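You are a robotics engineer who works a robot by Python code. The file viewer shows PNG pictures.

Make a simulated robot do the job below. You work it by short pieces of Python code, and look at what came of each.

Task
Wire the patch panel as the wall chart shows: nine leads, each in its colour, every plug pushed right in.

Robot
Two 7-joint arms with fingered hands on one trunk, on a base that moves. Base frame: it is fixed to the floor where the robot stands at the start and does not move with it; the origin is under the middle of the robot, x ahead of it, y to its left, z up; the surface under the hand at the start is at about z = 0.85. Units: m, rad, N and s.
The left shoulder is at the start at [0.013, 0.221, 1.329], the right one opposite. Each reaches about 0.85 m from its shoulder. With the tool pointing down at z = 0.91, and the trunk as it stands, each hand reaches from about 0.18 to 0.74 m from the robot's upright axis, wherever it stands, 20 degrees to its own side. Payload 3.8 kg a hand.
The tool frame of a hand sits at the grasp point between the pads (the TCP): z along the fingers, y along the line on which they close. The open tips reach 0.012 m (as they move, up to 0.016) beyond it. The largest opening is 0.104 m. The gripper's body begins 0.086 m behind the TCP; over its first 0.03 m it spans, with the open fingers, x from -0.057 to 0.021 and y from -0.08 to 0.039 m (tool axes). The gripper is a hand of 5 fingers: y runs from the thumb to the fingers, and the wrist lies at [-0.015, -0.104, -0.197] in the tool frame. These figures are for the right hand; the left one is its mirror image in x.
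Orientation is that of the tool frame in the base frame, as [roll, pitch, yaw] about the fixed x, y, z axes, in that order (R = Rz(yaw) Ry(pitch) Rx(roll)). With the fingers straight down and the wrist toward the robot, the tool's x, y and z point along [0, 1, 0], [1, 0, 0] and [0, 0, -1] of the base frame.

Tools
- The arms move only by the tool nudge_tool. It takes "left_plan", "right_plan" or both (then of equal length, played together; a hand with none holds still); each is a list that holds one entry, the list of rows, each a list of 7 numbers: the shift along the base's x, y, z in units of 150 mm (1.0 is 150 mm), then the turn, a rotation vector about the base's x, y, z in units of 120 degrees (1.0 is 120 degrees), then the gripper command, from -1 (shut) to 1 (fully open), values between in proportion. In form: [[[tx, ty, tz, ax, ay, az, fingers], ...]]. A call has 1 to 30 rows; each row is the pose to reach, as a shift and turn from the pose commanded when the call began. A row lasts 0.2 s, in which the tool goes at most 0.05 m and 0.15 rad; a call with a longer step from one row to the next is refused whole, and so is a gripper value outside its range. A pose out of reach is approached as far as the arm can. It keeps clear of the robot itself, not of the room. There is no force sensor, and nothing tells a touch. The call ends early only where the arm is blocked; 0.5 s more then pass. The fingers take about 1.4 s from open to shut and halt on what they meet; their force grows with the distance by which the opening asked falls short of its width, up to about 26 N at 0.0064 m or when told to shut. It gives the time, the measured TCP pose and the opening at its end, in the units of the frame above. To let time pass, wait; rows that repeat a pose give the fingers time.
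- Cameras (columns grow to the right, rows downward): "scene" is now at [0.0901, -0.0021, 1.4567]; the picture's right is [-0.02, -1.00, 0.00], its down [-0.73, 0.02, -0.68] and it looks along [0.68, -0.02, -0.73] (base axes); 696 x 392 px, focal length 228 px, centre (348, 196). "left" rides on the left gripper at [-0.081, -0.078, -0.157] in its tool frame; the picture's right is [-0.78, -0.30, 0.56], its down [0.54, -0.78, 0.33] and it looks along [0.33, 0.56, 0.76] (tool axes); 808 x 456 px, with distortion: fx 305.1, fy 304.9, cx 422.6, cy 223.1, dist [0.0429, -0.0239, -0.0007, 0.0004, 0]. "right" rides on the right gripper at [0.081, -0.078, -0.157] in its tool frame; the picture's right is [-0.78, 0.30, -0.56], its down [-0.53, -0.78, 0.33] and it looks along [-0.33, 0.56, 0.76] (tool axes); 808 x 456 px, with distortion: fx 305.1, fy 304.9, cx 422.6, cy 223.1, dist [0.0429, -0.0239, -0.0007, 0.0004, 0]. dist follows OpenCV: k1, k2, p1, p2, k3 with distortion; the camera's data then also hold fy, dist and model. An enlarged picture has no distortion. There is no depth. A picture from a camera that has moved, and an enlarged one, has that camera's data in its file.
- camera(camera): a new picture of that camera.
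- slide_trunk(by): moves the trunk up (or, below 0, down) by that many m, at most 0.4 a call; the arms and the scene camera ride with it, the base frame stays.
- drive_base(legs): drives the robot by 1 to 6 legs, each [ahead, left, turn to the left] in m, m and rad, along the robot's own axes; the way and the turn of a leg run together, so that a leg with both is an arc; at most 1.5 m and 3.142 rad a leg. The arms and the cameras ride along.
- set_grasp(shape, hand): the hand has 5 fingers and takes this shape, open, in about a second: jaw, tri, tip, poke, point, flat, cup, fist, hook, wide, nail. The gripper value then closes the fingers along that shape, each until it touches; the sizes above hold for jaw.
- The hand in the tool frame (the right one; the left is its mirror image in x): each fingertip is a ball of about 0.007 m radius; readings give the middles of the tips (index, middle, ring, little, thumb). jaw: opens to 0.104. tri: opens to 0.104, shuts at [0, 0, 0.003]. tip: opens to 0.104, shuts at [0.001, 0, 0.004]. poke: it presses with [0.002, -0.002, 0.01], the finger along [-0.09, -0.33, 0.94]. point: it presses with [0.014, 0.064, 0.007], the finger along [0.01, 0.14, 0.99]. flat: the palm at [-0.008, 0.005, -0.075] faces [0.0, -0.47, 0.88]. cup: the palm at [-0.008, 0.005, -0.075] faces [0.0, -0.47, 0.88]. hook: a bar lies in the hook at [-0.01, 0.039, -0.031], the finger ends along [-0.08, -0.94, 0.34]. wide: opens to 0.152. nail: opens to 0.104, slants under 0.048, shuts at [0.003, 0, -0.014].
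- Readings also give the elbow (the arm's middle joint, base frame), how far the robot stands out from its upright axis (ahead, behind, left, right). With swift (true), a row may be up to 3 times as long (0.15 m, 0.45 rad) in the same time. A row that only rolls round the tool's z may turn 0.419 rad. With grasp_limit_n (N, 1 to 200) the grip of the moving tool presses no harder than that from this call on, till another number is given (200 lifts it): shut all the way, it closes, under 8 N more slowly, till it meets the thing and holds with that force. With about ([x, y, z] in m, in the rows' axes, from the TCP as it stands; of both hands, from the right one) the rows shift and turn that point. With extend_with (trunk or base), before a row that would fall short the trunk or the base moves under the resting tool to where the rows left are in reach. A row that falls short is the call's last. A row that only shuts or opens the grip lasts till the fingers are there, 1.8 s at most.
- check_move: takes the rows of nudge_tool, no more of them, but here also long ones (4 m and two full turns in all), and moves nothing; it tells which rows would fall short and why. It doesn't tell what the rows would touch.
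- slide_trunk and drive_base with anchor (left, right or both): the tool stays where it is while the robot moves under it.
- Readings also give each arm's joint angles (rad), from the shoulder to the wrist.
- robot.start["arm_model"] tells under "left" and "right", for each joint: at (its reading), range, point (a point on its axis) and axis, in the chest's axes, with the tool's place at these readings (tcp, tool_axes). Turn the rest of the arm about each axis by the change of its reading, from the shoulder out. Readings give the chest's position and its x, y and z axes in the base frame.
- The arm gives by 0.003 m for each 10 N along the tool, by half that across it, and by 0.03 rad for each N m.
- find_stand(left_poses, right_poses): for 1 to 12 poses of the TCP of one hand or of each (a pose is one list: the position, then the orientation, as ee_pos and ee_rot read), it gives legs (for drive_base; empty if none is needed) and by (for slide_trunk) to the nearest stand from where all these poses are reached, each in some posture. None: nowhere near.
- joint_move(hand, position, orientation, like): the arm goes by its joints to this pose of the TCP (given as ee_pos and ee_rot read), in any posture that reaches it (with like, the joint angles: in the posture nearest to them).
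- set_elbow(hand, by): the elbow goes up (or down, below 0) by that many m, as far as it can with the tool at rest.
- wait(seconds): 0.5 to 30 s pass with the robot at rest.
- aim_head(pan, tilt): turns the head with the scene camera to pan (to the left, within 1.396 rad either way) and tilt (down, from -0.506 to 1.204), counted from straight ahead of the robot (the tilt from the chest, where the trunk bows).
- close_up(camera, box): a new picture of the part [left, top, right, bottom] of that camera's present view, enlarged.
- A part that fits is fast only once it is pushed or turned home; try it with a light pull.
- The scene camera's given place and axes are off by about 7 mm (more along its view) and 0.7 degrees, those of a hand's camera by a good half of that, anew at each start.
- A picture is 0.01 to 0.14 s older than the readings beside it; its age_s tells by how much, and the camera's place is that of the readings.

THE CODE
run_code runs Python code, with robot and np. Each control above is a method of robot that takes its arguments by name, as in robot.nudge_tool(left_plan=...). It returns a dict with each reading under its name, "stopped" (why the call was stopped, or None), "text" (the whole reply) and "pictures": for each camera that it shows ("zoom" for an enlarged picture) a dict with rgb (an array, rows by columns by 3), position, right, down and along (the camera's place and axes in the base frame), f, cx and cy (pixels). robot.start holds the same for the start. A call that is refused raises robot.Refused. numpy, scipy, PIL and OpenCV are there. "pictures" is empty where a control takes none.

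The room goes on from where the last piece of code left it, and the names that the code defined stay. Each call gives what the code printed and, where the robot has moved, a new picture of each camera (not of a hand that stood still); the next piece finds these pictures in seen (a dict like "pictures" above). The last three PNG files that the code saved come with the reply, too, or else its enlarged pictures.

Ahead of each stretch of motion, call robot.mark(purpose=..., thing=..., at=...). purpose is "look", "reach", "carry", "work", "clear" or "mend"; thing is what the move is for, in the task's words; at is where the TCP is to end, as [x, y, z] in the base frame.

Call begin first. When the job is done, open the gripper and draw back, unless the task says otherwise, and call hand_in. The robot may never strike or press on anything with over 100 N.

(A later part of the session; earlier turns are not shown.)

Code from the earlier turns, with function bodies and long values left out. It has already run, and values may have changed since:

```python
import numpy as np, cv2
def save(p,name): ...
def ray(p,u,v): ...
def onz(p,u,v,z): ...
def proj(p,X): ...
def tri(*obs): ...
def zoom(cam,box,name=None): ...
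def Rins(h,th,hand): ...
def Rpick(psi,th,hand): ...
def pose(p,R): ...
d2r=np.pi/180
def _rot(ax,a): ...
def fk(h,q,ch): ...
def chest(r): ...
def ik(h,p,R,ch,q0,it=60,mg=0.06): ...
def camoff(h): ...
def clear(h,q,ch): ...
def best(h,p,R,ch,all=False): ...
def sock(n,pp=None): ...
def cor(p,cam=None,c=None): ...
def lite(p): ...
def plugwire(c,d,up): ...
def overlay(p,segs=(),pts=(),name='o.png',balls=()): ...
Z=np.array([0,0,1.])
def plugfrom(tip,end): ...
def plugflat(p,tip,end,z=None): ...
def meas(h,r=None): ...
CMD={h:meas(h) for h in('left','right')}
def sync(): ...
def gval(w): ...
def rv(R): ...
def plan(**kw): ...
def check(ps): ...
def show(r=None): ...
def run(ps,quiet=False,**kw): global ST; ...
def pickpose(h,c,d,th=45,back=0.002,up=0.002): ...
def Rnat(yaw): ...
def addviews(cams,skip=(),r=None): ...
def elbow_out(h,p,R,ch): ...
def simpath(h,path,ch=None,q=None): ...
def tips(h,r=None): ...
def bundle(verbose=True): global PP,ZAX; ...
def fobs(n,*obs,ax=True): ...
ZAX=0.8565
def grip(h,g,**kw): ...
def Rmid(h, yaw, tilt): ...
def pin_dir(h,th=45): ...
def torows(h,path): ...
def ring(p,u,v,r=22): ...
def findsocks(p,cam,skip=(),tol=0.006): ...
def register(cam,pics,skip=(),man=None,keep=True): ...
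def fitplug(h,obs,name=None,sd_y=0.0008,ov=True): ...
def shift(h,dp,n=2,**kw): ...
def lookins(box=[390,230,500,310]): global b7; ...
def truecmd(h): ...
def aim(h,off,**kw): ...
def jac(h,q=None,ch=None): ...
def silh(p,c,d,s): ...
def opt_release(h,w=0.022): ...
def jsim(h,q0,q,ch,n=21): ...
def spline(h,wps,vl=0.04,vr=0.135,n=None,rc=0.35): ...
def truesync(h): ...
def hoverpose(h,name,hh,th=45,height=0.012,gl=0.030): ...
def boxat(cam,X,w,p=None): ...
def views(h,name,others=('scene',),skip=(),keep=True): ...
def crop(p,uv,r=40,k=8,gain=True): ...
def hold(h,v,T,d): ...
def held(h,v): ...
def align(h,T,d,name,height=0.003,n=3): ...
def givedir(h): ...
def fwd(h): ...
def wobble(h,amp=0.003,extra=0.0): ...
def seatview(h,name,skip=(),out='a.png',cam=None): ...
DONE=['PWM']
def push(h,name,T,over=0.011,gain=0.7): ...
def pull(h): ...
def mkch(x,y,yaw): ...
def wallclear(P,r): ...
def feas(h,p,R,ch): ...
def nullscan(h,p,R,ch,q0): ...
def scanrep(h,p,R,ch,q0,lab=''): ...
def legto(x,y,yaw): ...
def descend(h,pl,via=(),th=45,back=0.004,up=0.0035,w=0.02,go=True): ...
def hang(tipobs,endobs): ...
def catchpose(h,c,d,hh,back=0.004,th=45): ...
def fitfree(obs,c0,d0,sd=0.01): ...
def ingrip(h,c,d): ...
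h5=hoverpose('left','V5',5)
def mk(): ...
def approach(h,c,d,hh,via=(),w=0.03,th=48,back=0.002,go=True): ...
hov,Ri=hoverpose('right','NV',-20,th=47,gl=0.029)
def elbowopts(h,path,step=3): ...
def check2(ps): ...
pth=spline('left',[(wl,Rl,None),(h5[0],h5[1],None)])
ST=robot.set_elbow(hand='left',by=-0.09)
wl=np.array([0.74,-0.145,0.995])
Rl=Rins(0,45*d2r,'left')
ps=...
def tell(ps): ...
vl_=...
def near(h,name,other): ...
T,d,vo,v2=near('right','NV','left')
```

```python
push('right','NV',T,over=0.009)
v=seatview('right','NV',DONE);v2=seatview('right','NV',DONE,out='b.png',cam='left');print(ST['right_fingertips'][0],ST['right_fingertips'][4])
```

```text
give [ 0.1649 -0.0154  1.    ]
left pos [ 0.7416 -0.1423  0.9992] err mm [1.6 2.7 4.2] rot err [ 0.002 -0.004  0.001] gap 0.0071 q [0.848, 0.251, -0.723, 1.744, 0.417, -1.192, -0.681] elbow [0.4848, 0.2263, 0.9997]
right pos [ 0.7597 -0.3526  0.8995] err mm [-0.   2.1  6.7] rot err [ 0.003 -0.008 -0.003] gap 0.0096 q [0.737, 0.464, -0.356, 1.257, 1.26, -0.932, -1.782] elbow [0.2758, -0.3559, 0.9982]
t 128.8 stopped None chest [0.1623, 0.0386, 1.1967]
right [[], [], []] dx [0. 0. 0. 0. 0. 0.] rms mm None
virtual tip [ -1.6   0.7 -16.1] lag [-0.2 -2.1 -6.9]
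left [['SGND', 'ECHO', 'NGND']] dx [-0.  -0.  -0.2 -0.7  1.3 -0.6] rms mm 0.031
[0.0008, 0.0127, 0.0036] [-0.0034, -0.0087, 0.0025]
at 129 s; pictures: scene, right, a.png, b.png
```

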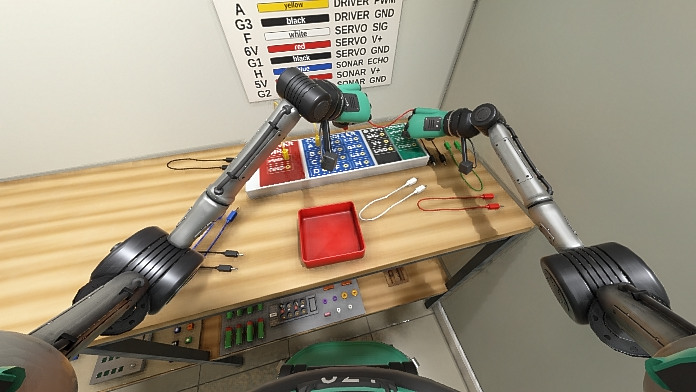

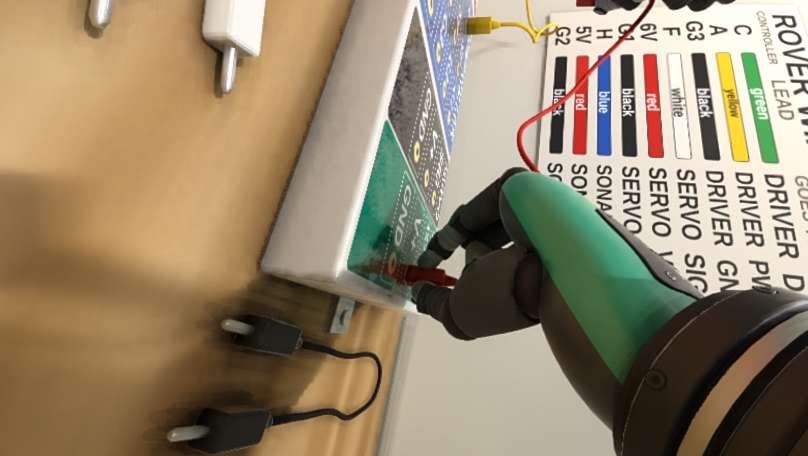

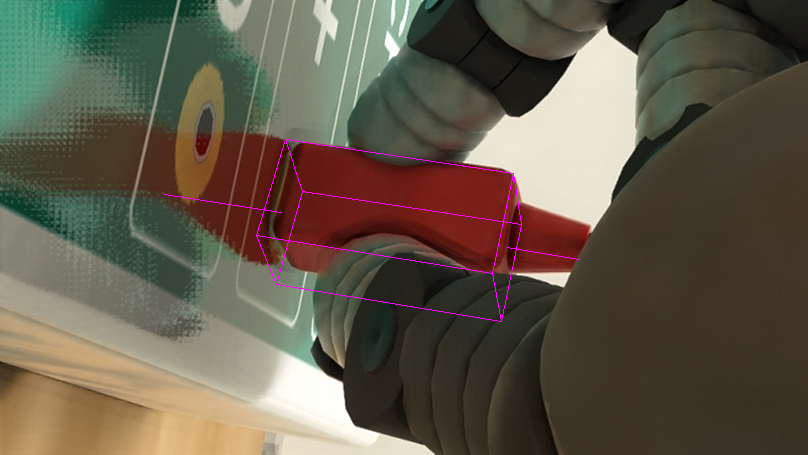

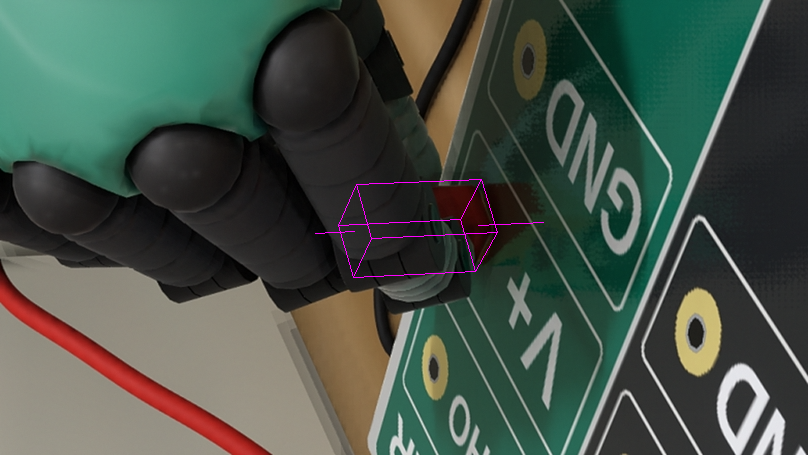

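```python
def finish(h,name,w=0.021):
    pull(h);v=seatview(h,name,DONE,out='c.png');DONE.append(name)
    robot.mark(purpose='clear',thing='plug in '+name,at=list(map(float,CMD[h][0]-0.08*CMD[h][1][:,2])))
    grip(h,gval(w),quiet=True);truesync(h)
finish('right','NV')
truesync('left');p0,R_=CMD['right']
h5=hoverpose('left','V5',3,gl=0.031)
ps=plan(right=[(p0-0.05*R_[:,2],None,None),([0.68,-0.33,0.99],Rins(-12*d2r,45*d2r,'right'),None)],left=[(h5[0]+[-0.015,0,0.03],h5[1],None),(h5[0],h5[1],None)],vl=0.025)
robot.mark(purpose='carry',thing='red plug to CONTROLLER 5V',at=list(map(float,h5[0])))
if tell(ps):
    run(ps);vo,v2=views('left','V5',others=('right',),skip=DONE)
```

```text
left pos [ 0.7412 -0.1435  0.9982] err mm [1.2 1.5 3.2] rot err [ 0.004 -0.003  0.001] gap 0.0068 q [0.85, 0.251, -0.723, 1.745, 0.417, -1.192, -0.681] elbow [0.4866, 0.226, 0.9988]
right pos [ 0.7618 -0.3536  0.9022] err mm [ 1.9 -0.9 -2.9] rot err [ 0.001  0.006 -0.004] gap 0.0096 q [0.747, 0.469, -0.365, 1.265, 1.244, -0.949, -1.752] elbow [0.2765, -0.3576, 1.0]
t 129.7 stopped None chest [0.1646, 0.0375, 1.197]
right [[], ['H'], []] dx [ 0.4  0.7  0.4 -0.7  0.3  0.2] rms mm 0.005
virtual tip [ -1.8  -0.3 -14.8] lag [-1.9  0.8  2.9]
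every row is in reach
right 6 rows | sim err 0.000 clear 0.031 at 5 [ 0.229  -0.3979  1.012 ] end q [ 0.67  0.67 -0.29  1.69  1.32 -1.19 -1.57] elbow [ 0.229  -0.3979  1.012 ]
left 6 rows | sim err 0.000 clear 0.072 at 0 [0.4852 0.2248 0.9979] end q [ 0.87  0.22 -0.72  1.42  0.43 -0.94 -0.77] elbow [0.4873 0.2148 1.0012]
left pos [ 0.8133 -0.1416  0.9314] err mm [ 0.9 -2.9 -0.3] rot err [-0.001  0.    -0.004] gap 0.007 q [0.871, 0.216, -0.723, 1.41, 0.435, -0.934, -0.775] elbow [0.4901, 0.217, 1.0011]
right pos [ 0.6798 -0.3288  0.9908] err mm [-0.2  1.2  0.8] rot err [-0.003  0.    -0.   ] gap 0.0225 q [0.668, 0.677, -0.298, 1.696, 1.318, -1.185, -1.566] elbow [0.2311, -0.3997, 1.0143]
t 132.8 stopped None chest [0.1634, 0.0371, 1.1959]
left [['V5'], ['E', 'F', 'G1', 'G2', 'G3', 'H', 'SGND', 'ECHO'], ['B', 'C', 'D', 'V5', 'V6']] dx [-0.2 -0.   0.3  0.2  0.4 -0.6] rms mm 0.027
right [['V5', 'V6', 'G2', 'G3', 'H'], ['B', 'C', 'D', 'V5', 'V6', 'E', 'F', 'G1', 'G2', 'G3', 'H', 'SGND']] dx [-0.4  0.9 -0.7 -2.5 -0.5  1.2] rms mm 0.024
at 133 s; pictures: scene, right, left, c.png, a.png, b.png
```

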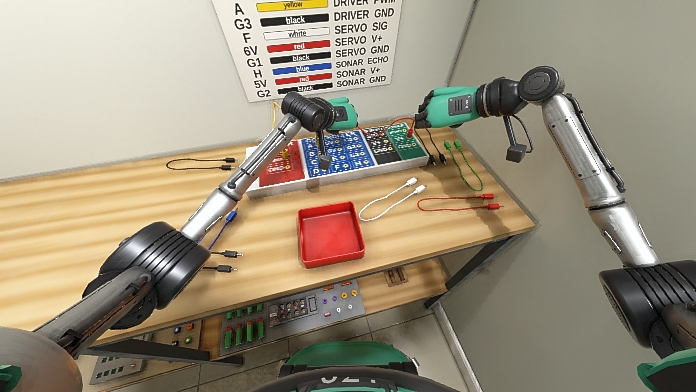

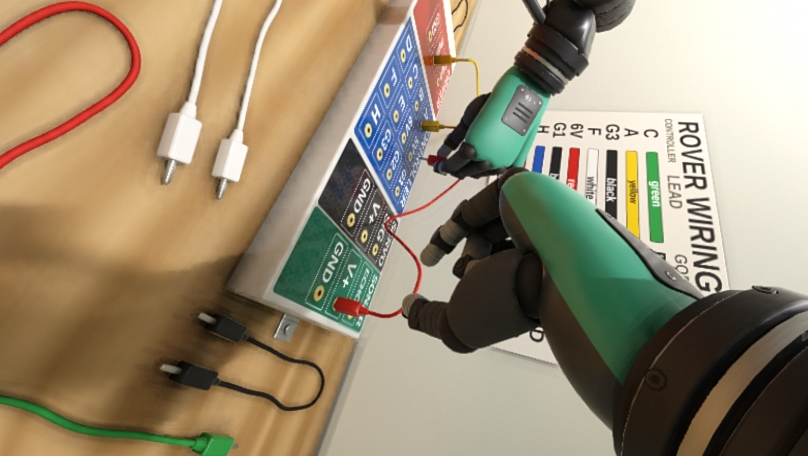

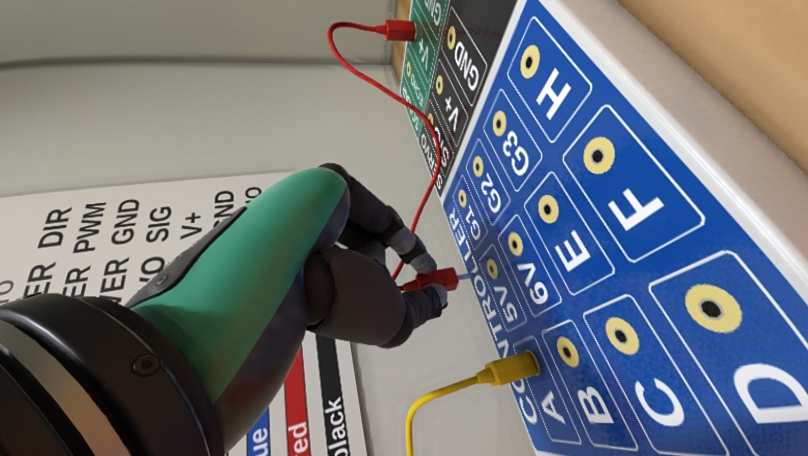

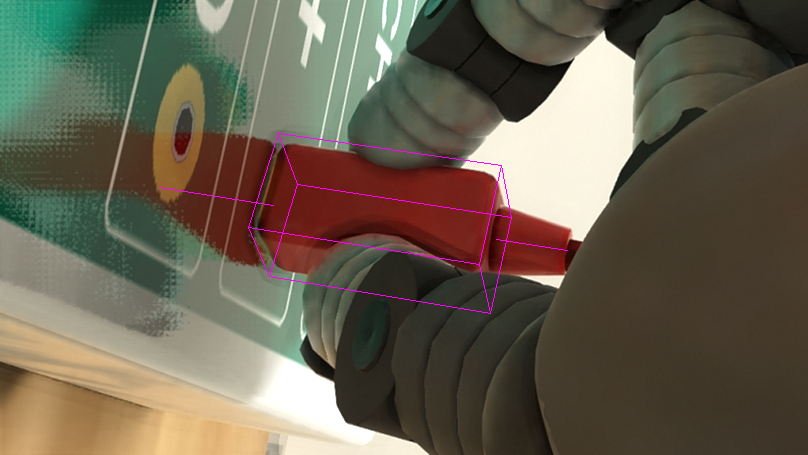

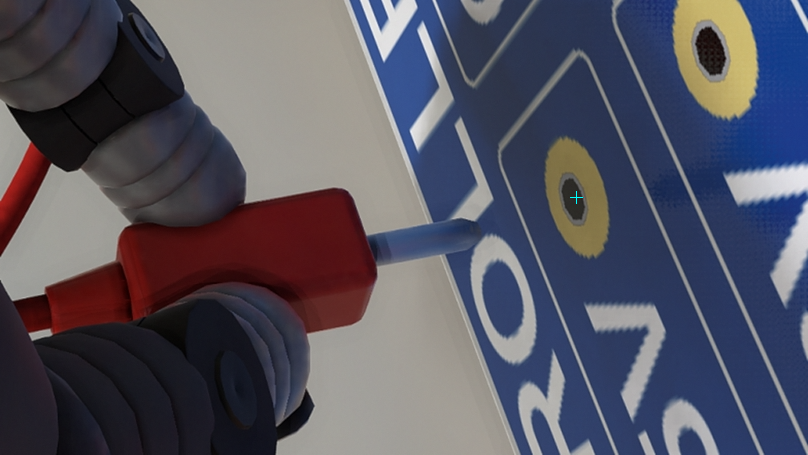

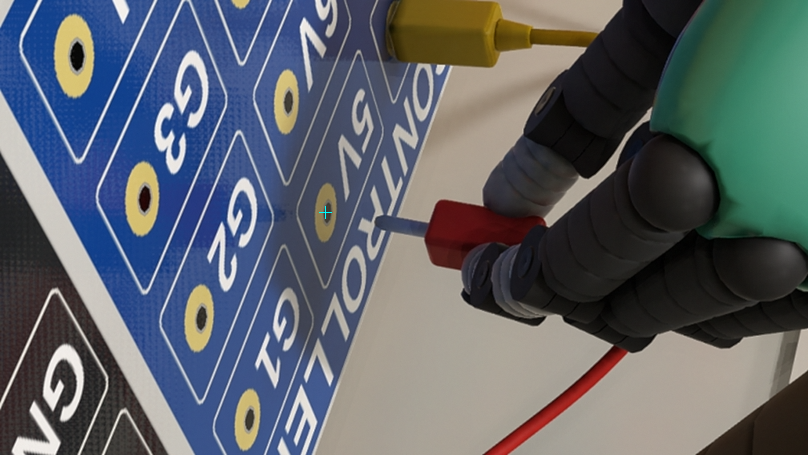

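```python
T,d=fitplug('left',[(vo,0,(481,231)),(vo,.048,(50,309)),(vo,None,(372,250)),(v2,0,(375,222)),(v2,None,(427,230))],name='V5',ov=False)
hold('left',vo,T,d)
robot.mark(purpose='work',thing='red plug into CONTROLLER 5V',at=list(map(float,sock('V5')+0.018*Z)))
align('left',T,d,'V5');T,d,vo,v2=near('left','V5','right')
```

```text
tip [ 0.8179 -0.1381  0.8971] dir [-0.0395  0.0503 -0.998 ] tilt deg 3.7 | tool tip [-0.0209 -0.0033  0.0276] dir [-0.7315 -0.0533  0.6797] grip from tip 0.0317 off 0.0012 0.0035 res [-0.4 -0.1 -0.  -0.2  0.1 -0.4 -0.1 -0.  -1.3  1.4  0.9  0.1]
offset mm [ 2.59  0.44 11.25]
lag [-0.001   0.0025  0.0001]
left pos [ 0.8091 -0.141   0.9224] err mm [-0.3 -0.7 -0.7] rot err [ 0.001  0.004 -0.005] gap 0.007 q [0.815, 0.232, -0.719, 1.449, 0.394, -0.859, -0.752] elbow [0.4756, 0.2219, 0.993]
right pos [ 0.6799 -0.3286  0.9907] err mm [-0.1  1.4  0.7] rot err [-0.003  0.    -0.   ] gap 0.0225 q [0.668, 0.677, -0.298, 1.696, 1.319, -1.185, -1.566] elbow [0.2311, -0.3997, 1.0143]
t 133.9 stopped None chest [0.1633, 0.0372, 1.1959]
left [[], ['E', 'F', 'G1', 'G2', 'G3', 'H', 'ECHO'], ['B', 'C', 'D', 'V6']] dx [ 0.7 -0.6  0.8  0.6  1.3 -0.6] rms mm 0.021
right [['V6', 'G2', 'G3', 'H'], ['B', 'C', 'D', 'V6', 'E', 'F', 'G1', 'G2', 'G3', 'H', 'SGND']] dx [-0.3  1.  -0.5 -2.  -0.4  1.5] rms mm 0.025
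offset [-1.09 -1.9   3.17] dir [-0.0048  0.0026 -1.    ]
at 134 s; pictures: scene, left, a.png, b.png
```

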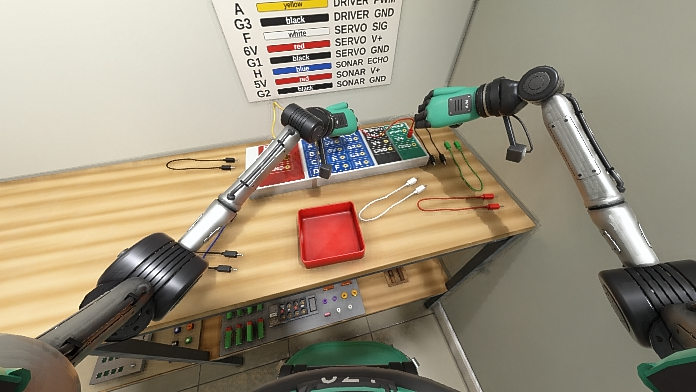

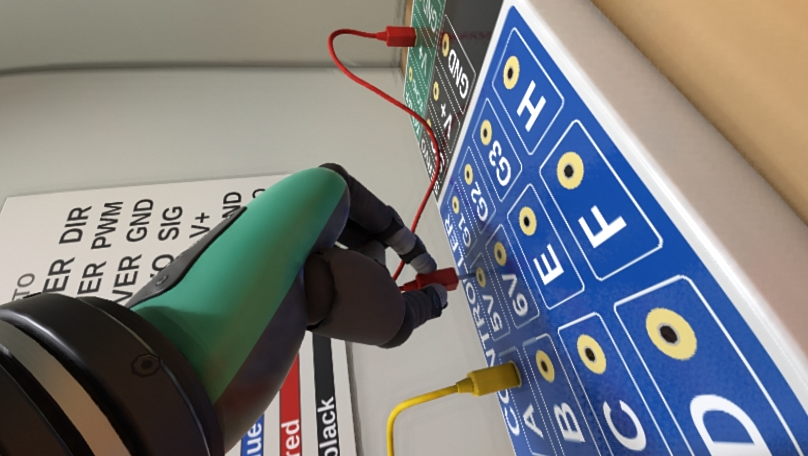

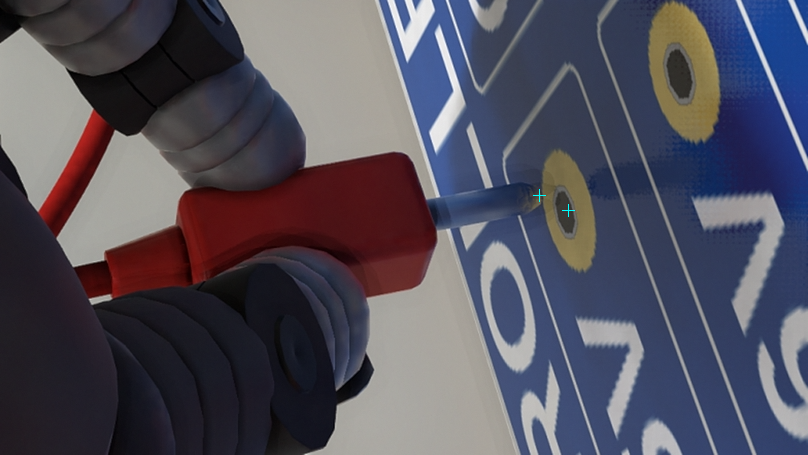

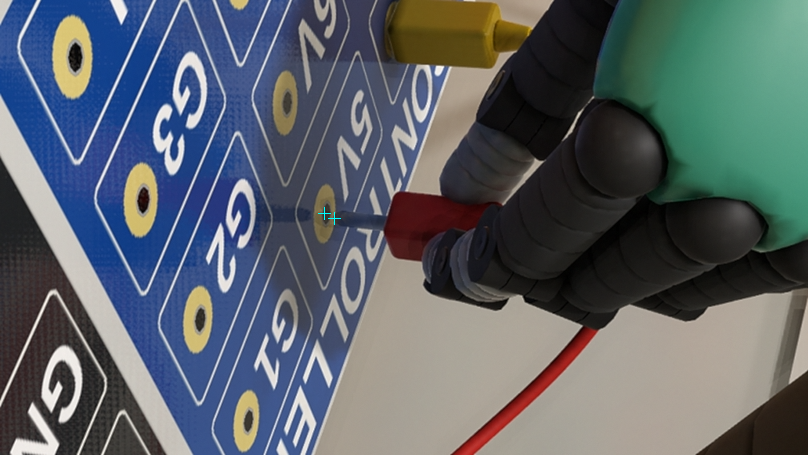

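```python
def ownT(h,name):
    full=robot.camera(camera=h)['pictures'][h]
    ps_=[zoom(h,boxat(h,sock(name)+0.02*Z,135,full))]+([zoom(h,[380,0,808,230]),zoom(h,[380,226,808,456])] if h=='left' else [zoom(h,[0,0,440,240]),zoom(h,[0,216,440,456])])
    v=register(h,ps_,skip=DONE+[name],keep=False)[0];T,d=held(h,v);print('offset',((T-sock(name))*1e3).round(2));return T,v
def enter(h,name,T,over=0.009,other=None):
    for k in range(2):
        e=T-sock(name)
        if np.hypot(*e[:2])<0.0013: break
        run(plan(**{h:[(CMD[h][0]-np.array([e[0]*.9,e[1]*.9,max(min(e[2]-0.0018,0.0015),0)]),None,None)]},n=2),quiet=True);T,v=ownT(h,name)
    if np.hypot(*(T-sock(name))[:2])>0.0018: print('not pushed');return
    push(h,name,T,over=over);v=seatview(h,name,DONE)
    if other: seatview(h,name,DONE,out='b.png',cam=other)
    print(ST[h+'_fingertips'][0],ST[h+'_fingertips'][4]);return v
v=enter('left','V5',T,other='right')
```

```text
left [[], ['E', 'F', 'G1', 'G2', 'G3', 'H', 'ECHO'], ['B', 'C', 'D', 'V6']] dx [-2.1 -0.3  0.2  0.7 -0.1 -0.6] rms mm 0.017
offset [ 0.68 -0.91  1.9 ]
give [ 0.0611 -0.1925  1.    ]
left pos [ 0.8086 -0.1347  0.903 ] err mm [-0.6 -0.7  8.3] rot err [-0.01  -0.007 -0.01 ] gap 0.0073 q [0.778, 0.244, -0.724, 1.433, 0.386, -0.791, -0.759] elbow [0.4721, 0.2283, 0.9832]
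right pos [ 0.6784 -0.3294  0.9908] err mm [-1.6  0.6  0.8] rot err [-0.004  0.002 -0.001] gap 0.0225 q [0.668, 0.677, -0.298, 1.695, 1.319, -1.185, -1.567] elbow [0.2311, -0.3997, 1.0143]
t 136.5 stopped None chest [0.1623, 0.0384, 1.1971]
left [[], ['F', 'G2', 'G3', 'H'], ['B', 'C', 'D']] dx [-0.8  0.2 -1.4 -0.1  0.2 -0.5] rms mm 0.022
virtual tip [ -1.3   1.8 -16.1] lag [ 1.   1.1 -8.1]
right [['V6', 'G2', 'G3', 'H']] dx [ 0.  -0.3 -0.5 -1.3  0.8  0.2] rms mm 0.035
[-0.0011, 0.0127, 0.0037] [0.001, -0.0088, 0.0013]
at 136 s; pictures: scene, left, a.png, b.png
```

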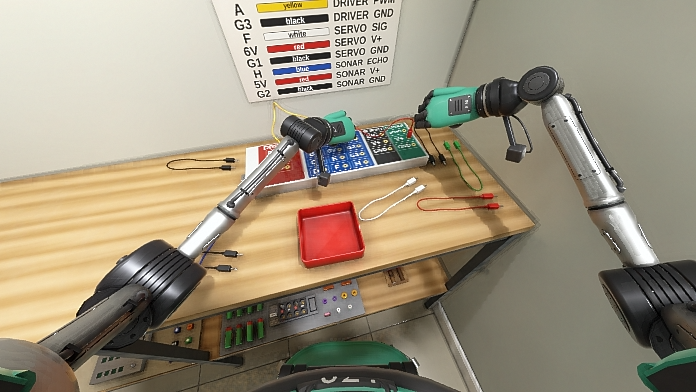

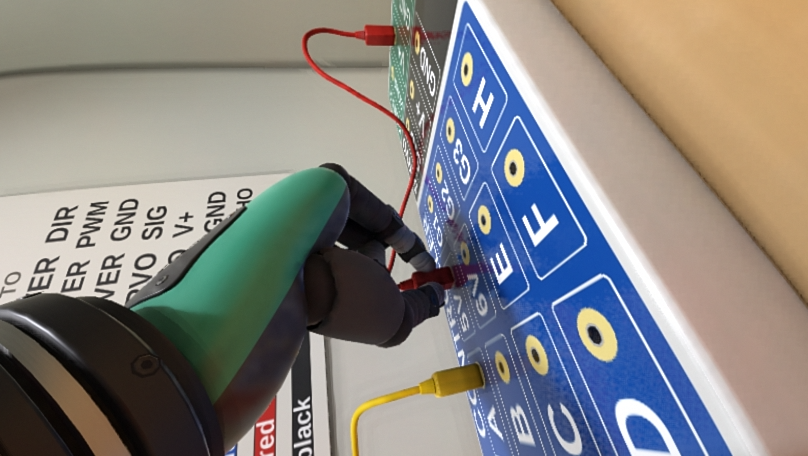

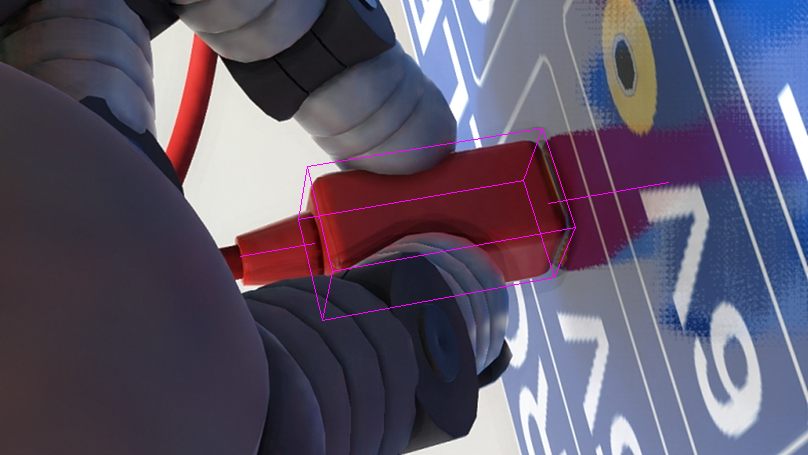

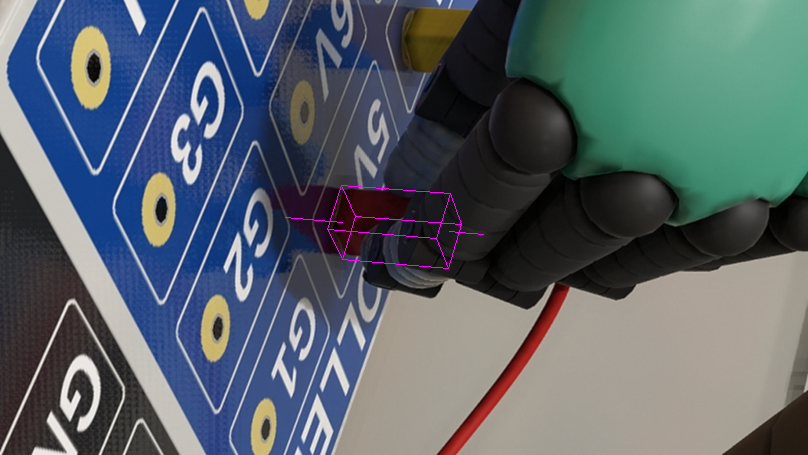

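```python
finish('left','V5');truesync('right')
p0,R_=CMD['left'];k1=(np.array([0.553,0.167,ZAX]),np.array([np.cos(-112*d2r),np.sin(-112*d2r),0]))
pp_,Rp=pickpose('left',*k1)
RC=Rins(-15*d2r,47*d2r,'right');CATCH=np.array([0.62,-0.14,0.98])
ps=plan(left=[(p0-0.06*R_[:,2],None,None),([0.66,0.03,1.03],Rnat(-45),None),(pp_+0.09*Z,Rp,gval(0.02))],right=[([0.65,-0.3,0.99],None,None),([0.64,-0.27,0.99],None,None),(CATCH,RC,gval(0.03))])
robot.mark(purpose='reach',thing='near black lead, first plug',at=list(map(float,pp_)))
if tell(ps):
    run(ps);Lz=cor(zoom('left',boxat('left',k1[0],135),'a.png'),'left');zoom('scene',[300,95,450,180],'b.png')
```

```text
left pos [ 0.8105 -0.1363  0.9057] err mm [ 2.3 -1.1 -2.6] rot err [-0.     0.005 -0.008] gap 0.007 q [0.789, 0.246, -0.724, 1.44, 0.396, -0.819, -0.757] elbow [0.4737, 0.2266, 0.9869]
right pos [ 0.6809 -0.3294  0.9895] err mm [ 0.9  0.6 -0.5] rot err [-0.004  0.002  0.   ] gap 0.0225 q [0.668, 0.677, -0.298, 1.696, 1.319, -1.187, -1.566] elbow [0.2277, -0.3982, 1.0138]
t 137.4 stopped None chest [0.1646, 0.0356, 1.1966]
left [[], ['E', 'F', 'G1', 'G2', 'G3', 'H', 'ECHO'], ['B', 'C', 'D']] dx [ 0.5 -0.1  0.1  0.9 -1.1 -0.7] rms mm 0.025
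virtual tip [ -1.    2.6 -14.1] lag [-2.   1.4  2.8]
every row is in reach
left 17 rows | sim err 0.000 clear 0.016 at 16 [0.254  0.2562 0.9013] end q [-0.04 -0.01  0.69  2.35  1.12 -1.86  0.07] elbow [0.254  0.2562 0.9013]
right 17 rows | sim err 0.000 clear 0.029 at 2 [ 0.2098 -0.3992  1.0069] end q [ 0.49  0.53 -0.54  2.2   0.74 -1.15 -1.  ] elbow [ 0.2152 -0.351   0.965 ]
left pos [0.5547 0.1735 0.9508] err mm [-0.1  2.  -0.5] rot err [ 0.002 -0.005  0.002] gap 0.0217 q [-0.232, 0.222, 0.634, 2.351, 1.297, -1.6, 0.161] elbow [0.2234, 0.3359, 0.9184]
right pos [ 0.621  -0.1421  0.9789] err mm [ 1.  -2.1 -1.1] rot err [-0.005  0.002  0.003] gap 0.0298 q [0.49, 0.531, -0.536, 2.197, 0.744, -1.155, -1.012] elbow [0.217, -0.3482, 0.9638]
t 142.9 stopped None chest [0.1633, 0.0374, 1.1976]
at 143 s; pictures: scene, right, left, c.png, a.png, b.png
```

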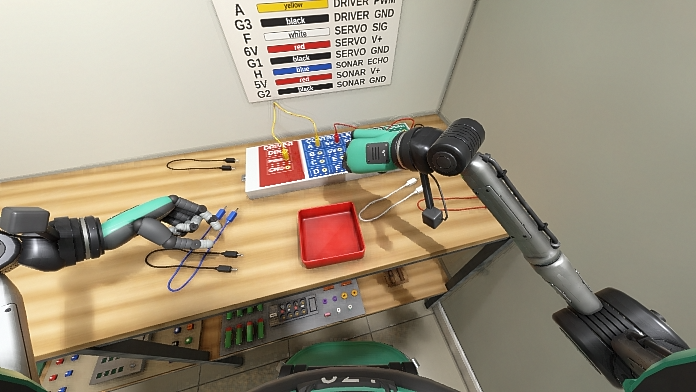

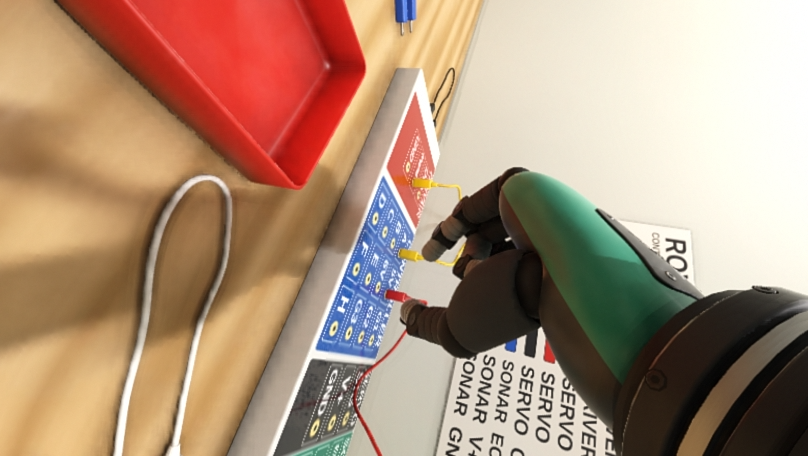

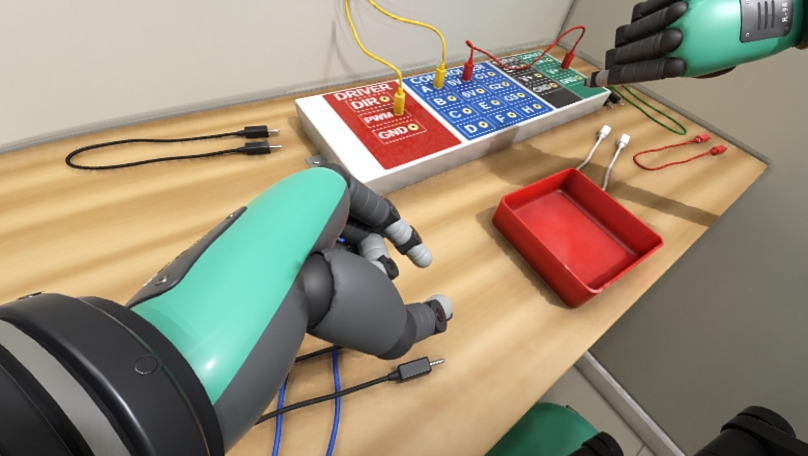

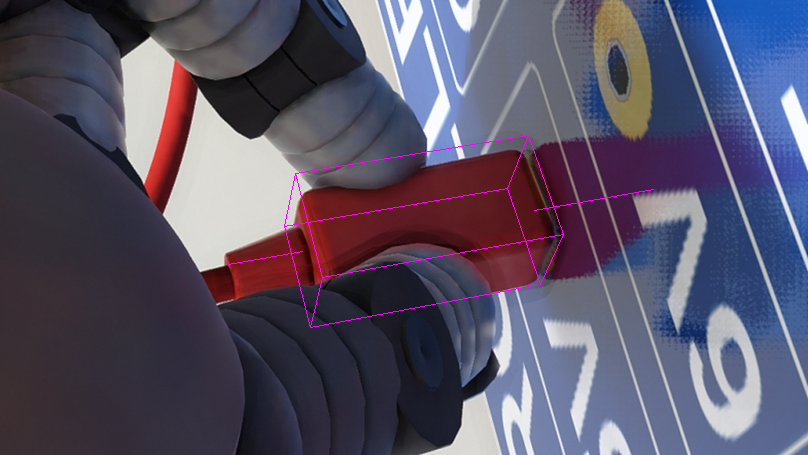

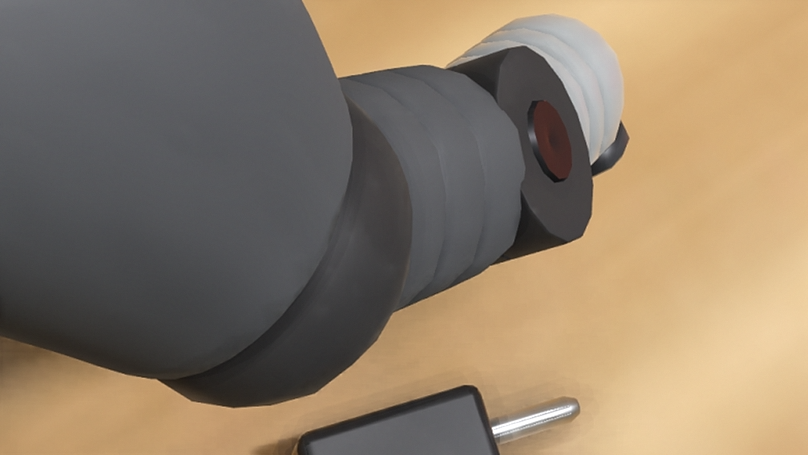

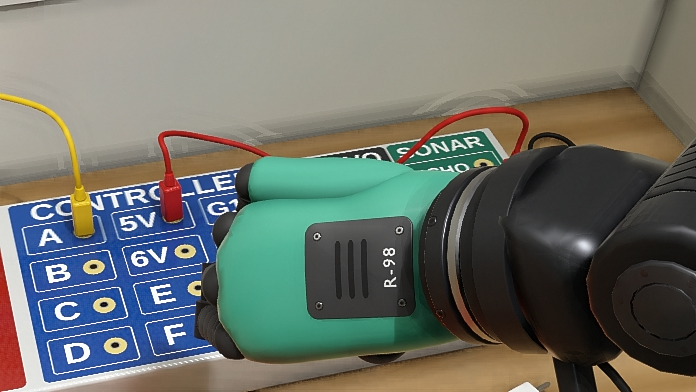

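```python
S=cor(zoom('scene',[160,225,276,290],'a.png'),'scene');zoom('left',[440,0,640,130],'b.png')
```

```text
at 143 s; pictures: a.png, b.png
```

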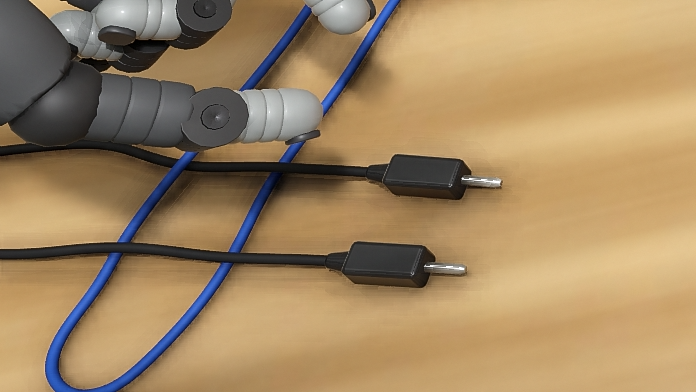

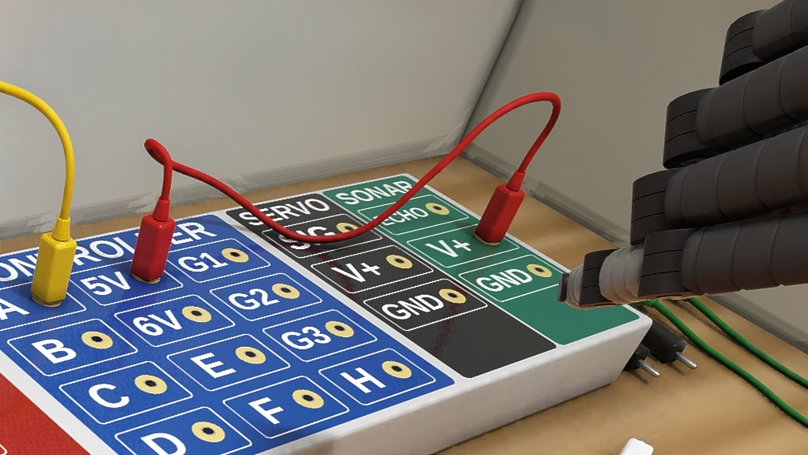

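```python
k1=plugflat(S,(502,183),(368,173));k2=plugflat(S,(467,270),(327,262))
save(crop(S,(205,205),r=130,k=3,gain=False),'a.png');zoom('left',[250,335,450,456],'b.png')
```

```text
centre [0.5587 0.1753 0.8564] heading -112.5 len 0.0494
centre [0.5291 0.1881 0.8564] heading -111.4 len 0.0492
at 143 s; pictures: a.png, b.png
```

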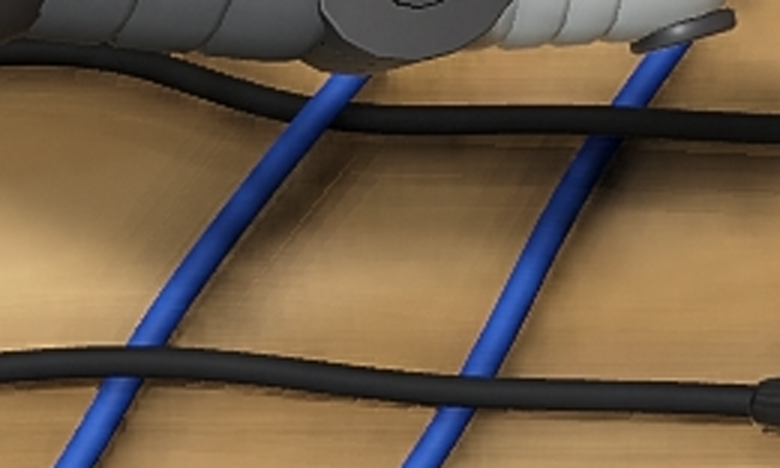

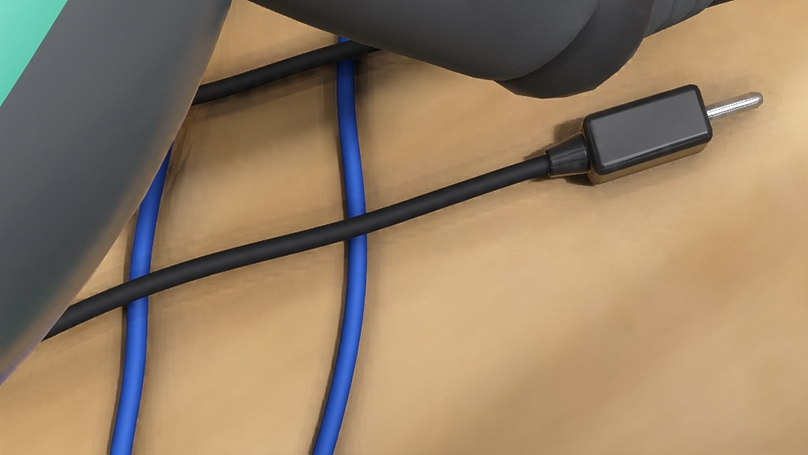

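```python
Lz=cor(zoom('left',[350,335,485,411]),'left');overlay(Lz,plugwire(*k2,Z),name='b.png')
v=descend('left',k2,back=0.003)
```

```text
every row is in reach
left 5 rows | sim err 0.000 clear 0.046 at 4 [0.1709 0.3131 0.927 ] end q [-0.39  0.09  0.64  2.22  1.28 -1.5  -0.14] elbow [0.1709 0.3131 0.927 ]
left pos [0.5318 0.1946 0.8629] err mm [0.6 1.1 0.1] rot err [-0.    -0.004 -0.002] gap 0.0217 q [-0.461, 0.199, 0.602, 2.224, 1.347, -1.388, -0.113] elbow [0.165, 0.3464, 0.943]
right pos [ 0.6208 -0.1422  0.9789] err mm [ 0.8 -2.2 -1.1] rot err [-0.005  0.002  0.003] gap 0.0298 q [0.49, 0.531, -0.536, 2.197, 0.744, -1.155, -1.014] elbow [0.2175, -0.3509, 0.9642]
t 144.3 stopped None chest [0.1632, 0.0374, 1.1974]
(array([0.5464, 0.1856, 0.8602]), array([0.514 , 0.1986, 0.8612]))
at 144 s; pictures: scene, left, b.png, a.png
```

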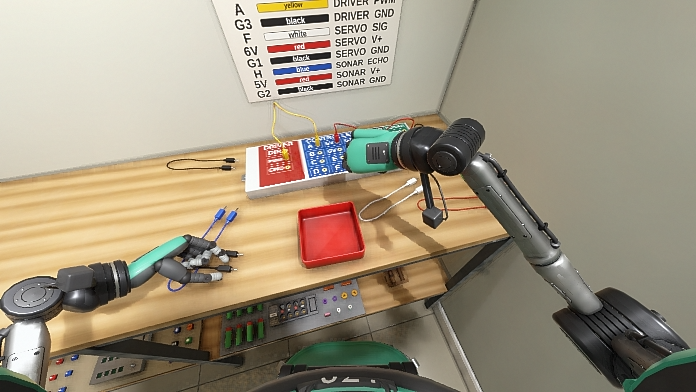

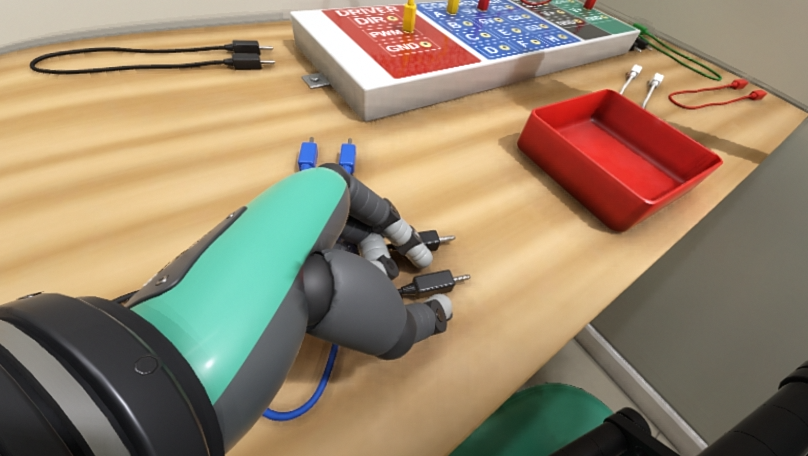

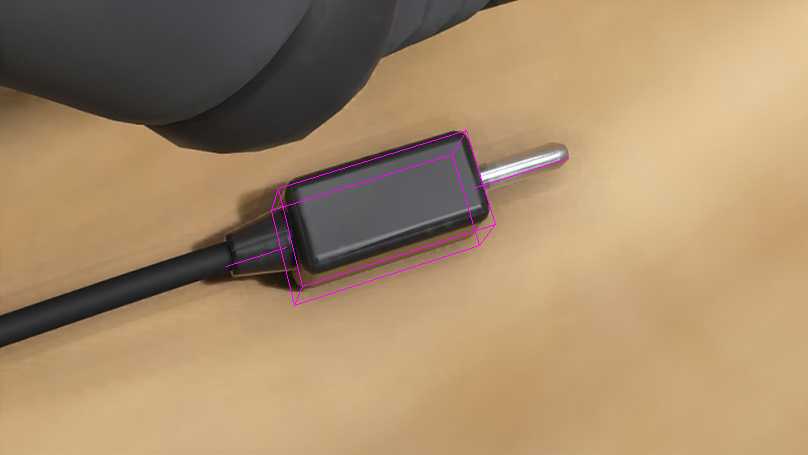

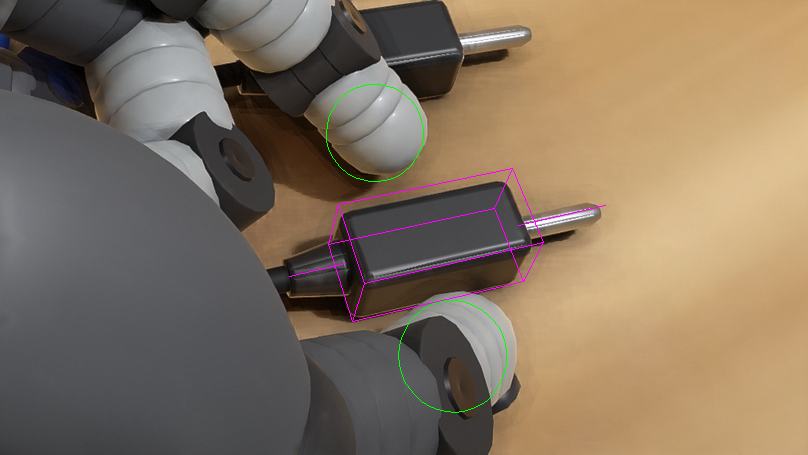

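```python
grip('left',-1,grasp_limit_n=14);print(ST['left_fingertips'][0],ST['left_fingertips'][4])
p0=CMD['left'][0]
def lifts(h,cands):
    for w in cands:
        pth=spline(h,w,vl=0.035);o=simpath(h,pth);Q=np.array([x[0] for x in o])
        print(len(pth),'err %.3f clear %.3f'%(max(x[1] for x in o),min(x[2] for x in o)),'min',Q.min(0).round(2),'max',Q.max(0).round(2),'end',Q[-1].round(2))
def Li(hh,th): return Rins(hh*d2r,th*d2r,'left')
cands=[[(p0+[0.01,0.01,0.05],None,None),([0.66,0.33,1.04],Rmid('left',-30,35),None),([0.73,0.42,1.2],Li(hh,th),None),([0.73,0.28,1.27],Li(hh,th),None),([0.71,0.02,1.27],Li(h2,th),None)] for hh,h2,th in((45,25,60),(30,10,60),(60,30,70),(45,10,70))]
lifts('left',cands)
```

```text
left pos [0.5319 0.1946 0.863 ] err mm [0.7 1.1 0.2] rot err [ 0.002 -0.004 -0.003] gap 0.0097 q [-0.461, 0.199, 0.602, 2.225, 1.346, -1.388, -0.112] elbow [0.165, 0.3464, 0.943]
right pos [ 0.6209 -0.1423  0.9789] err mm [ 0.9 -2.3 -1.1] rot err [-0.005  0.002  0.003] gap 0.0298 q [0.49, 0.531, -0.536, 2.197, 0.744, -1.155, -1.014] elbow [0.2175, -0.3509, 0.9642]
t 145.4 stopped None chest [0.1633, 0.0373, 1.1974]
[-0.0015, 0.0091, 0.0036] [0.0005, -0.0119, 0.0021]
31 err 0.000 clear 0.081 min [-0.45  0.22  0.62  2.07  0.88 -1.45 -0.67] max [-0.13  2.43  1.02  2.34  1.4  -1.1   0.25] end [-0.4   2.43  1.02  2.07  1.19 -1.1   0.25]
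31 err 0.000 clear 0.081 min [-0.45  0.22  0.62  2.12  1.15 -1.45 -1.02] max [-0.08  2.28  1.02  2.34  1.4  -0.82 -0.01] end [-0.33  2.28  0.94  2.12  1.26 -0.82 -0.01]
32 err 0.000 clear 0.074 min [-0.46  0.22  0.62  2.12  0.49 -1.56 -0.49] max [-0.18  2.5   1.05  2.38  1.4  -1.23  0.35] end [-0.46  2.5   1.05  2.12  0.99 -1.28  0.35]
32 err 0.000 clear 0.081 min [-0.45  0.22  0.62  2.23  0.69 -1.45 -0.73] max [-0.13  2.25  0.97  2.35  1.4  -0.87  0.12] end [-0.37  2.25  0.94  2.23  0.96 -0.87  0.12]
at 145 s; pictures: scene, left
```

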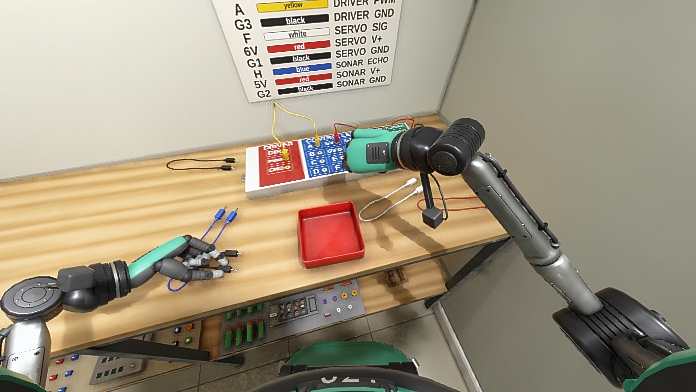

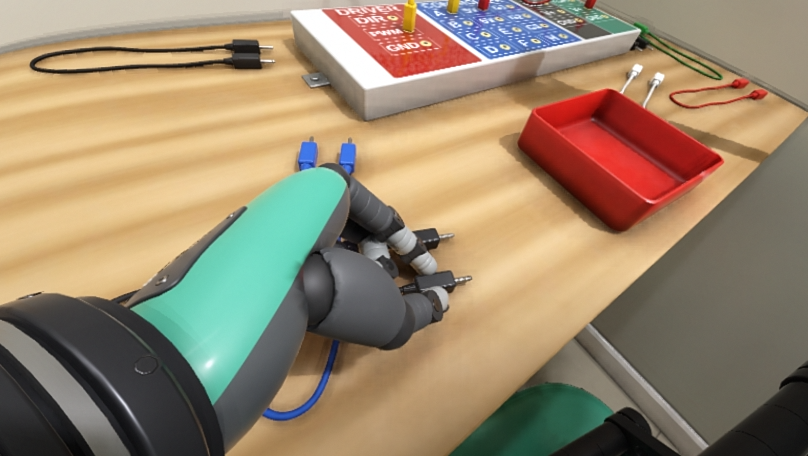

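```python
robot.mark(purpose='carry',thing='black lead to CONTROLLER G1 and SERVO GND',at=[0.71,0.02,1.27])
ps={'left':spline('left',[(p0+[0.01,0.01,0.05],None,None),([0.66,0.34,1.04],Rmid('left',-30,35),None),([0.73,0.44,1.2],Li(40,60),None)],vl=0.035)}
if tell(ps): run(ps)
truesync('left')
nxt=spline('left',[([0.73,0.30,1.27],Li(30,60),None),([0.71,0.02,1.27],Li(15,60),None)],vl=0.035)
elbowopts('left',nxt)
```

```text
every row is in reach
left 19 rows | sim err 0.000 clear 0.081 at 0 [0.1703 0.3503 0.9405] end q [-0.21  1.06  1.03  2.16  1.01 -1.3  -0.9 ] elbow [0.3243 0.4993 1.0755]
left pos [0.7307 0.4413 1.2011] err mm [0.7 1.3 1.1] rot err [ 0.    -0.005 -0.002] gap 0.0086 q [-0.209, 1.059, 1.033, 2.162, 1.007, -1.297, -0.902] elbow [0.3229, 0.4988, 1.0745]
right pos [ 0.621  -0.1422  0.9788] err mm [ 1.  -2.2 -1.2] rot err [-0.005  0.002  0.003] gap 0.0298 q [0.49, 0.531, -0.536, 2.199, 0.744, -1.155, -1.014] elbow [0.2175, -0.3509, 0.9642]
t 149.7 stopped None chest [0.1634, 0.0375, 1.1974]
by 0.083 [ 1.49 -0.18  1.07] 0.14 -> [0.4661 0.0713 1.0578] 0.095 0.033
by 0.034 [ 1.31 -0.07  0.96] 0.136 -> [0.4661 0.0713 1.0578] 0.095 0.033
by -0.008 [1.15 0.05 0.87] 0.122 -> [0.4661 0.0713 1.0578] 0.095 0.033
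by -0.041 [0.99 0.19 0.8 ] 0.097 -> [0.5378 0.2202 1.0846] 0.09 0.0
by -0.064 [0.84 0.34 0.75] 0.085 -> [0.5378 0.2202 1.0846] 0.088 0.0
by -0.074 [0.67 0.51 0.73] 0.075 -> [0.5378 0.2202 1.0846] 0.078 0.0
by -0.071 [0.49 0.67 0.73] 0.085 -> [0.5456 0.2605 1.1078] 0.088 0.0
by -0.054 [0.29 0.83 0.78] 0.116 -> [0.5462 0.314  1.1523] 0.097 0.0
by -0.028 [0.05 0.97 0.88] 0.156 -> [0.3968 0.38   1.4146] 0.097 0.0
by 0.001 [-0.21  1.06  1.03] 0.197 -> [0.4287 0.3934 1.3819] 0.097 0.0
by 0.029 [-0.48  1.12  1.21] 0.232 -> [0.4555 0.3988 1.3495] 0.097 0.0
by 0.055 [-0.75  1.15  1.41] 0.262 -> [0.4778 0.3982 1.3181] 0.097 0.0
by 0.082 [-1.02  1.16  1.62] 0.262 -> [0.4972 0.3926 1.2866] 0.097 0.0
at 150 s; pictures: scene, left
```

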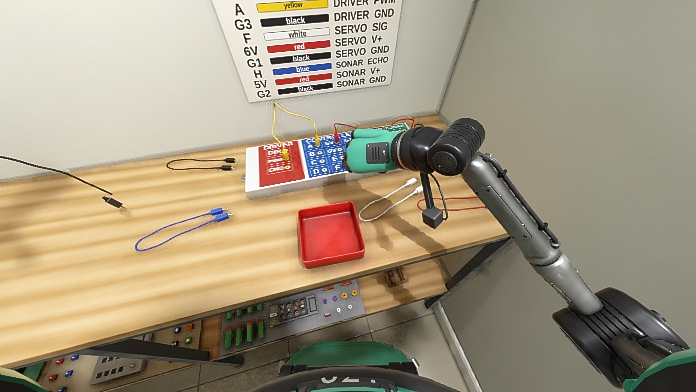

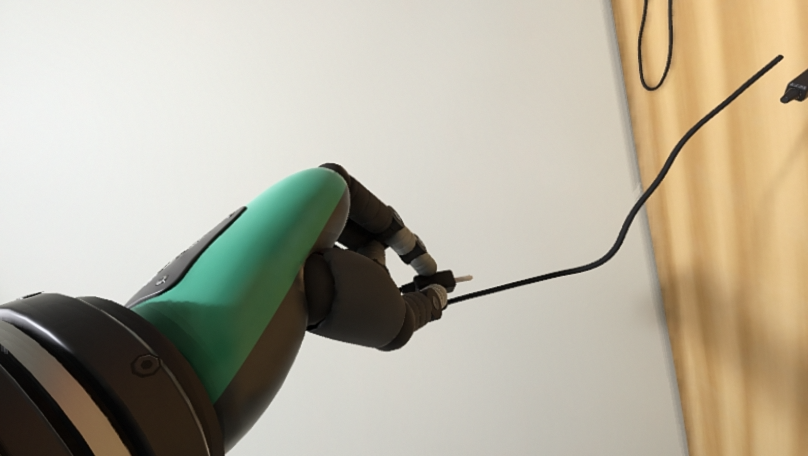

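```python
zoom('scene',[0,130,250,270],'a.png');save(robot.camera(camera='left')['pictures']['left'],'b.png')
```

```text
at 153 s; pictures: a.png, b.png
```

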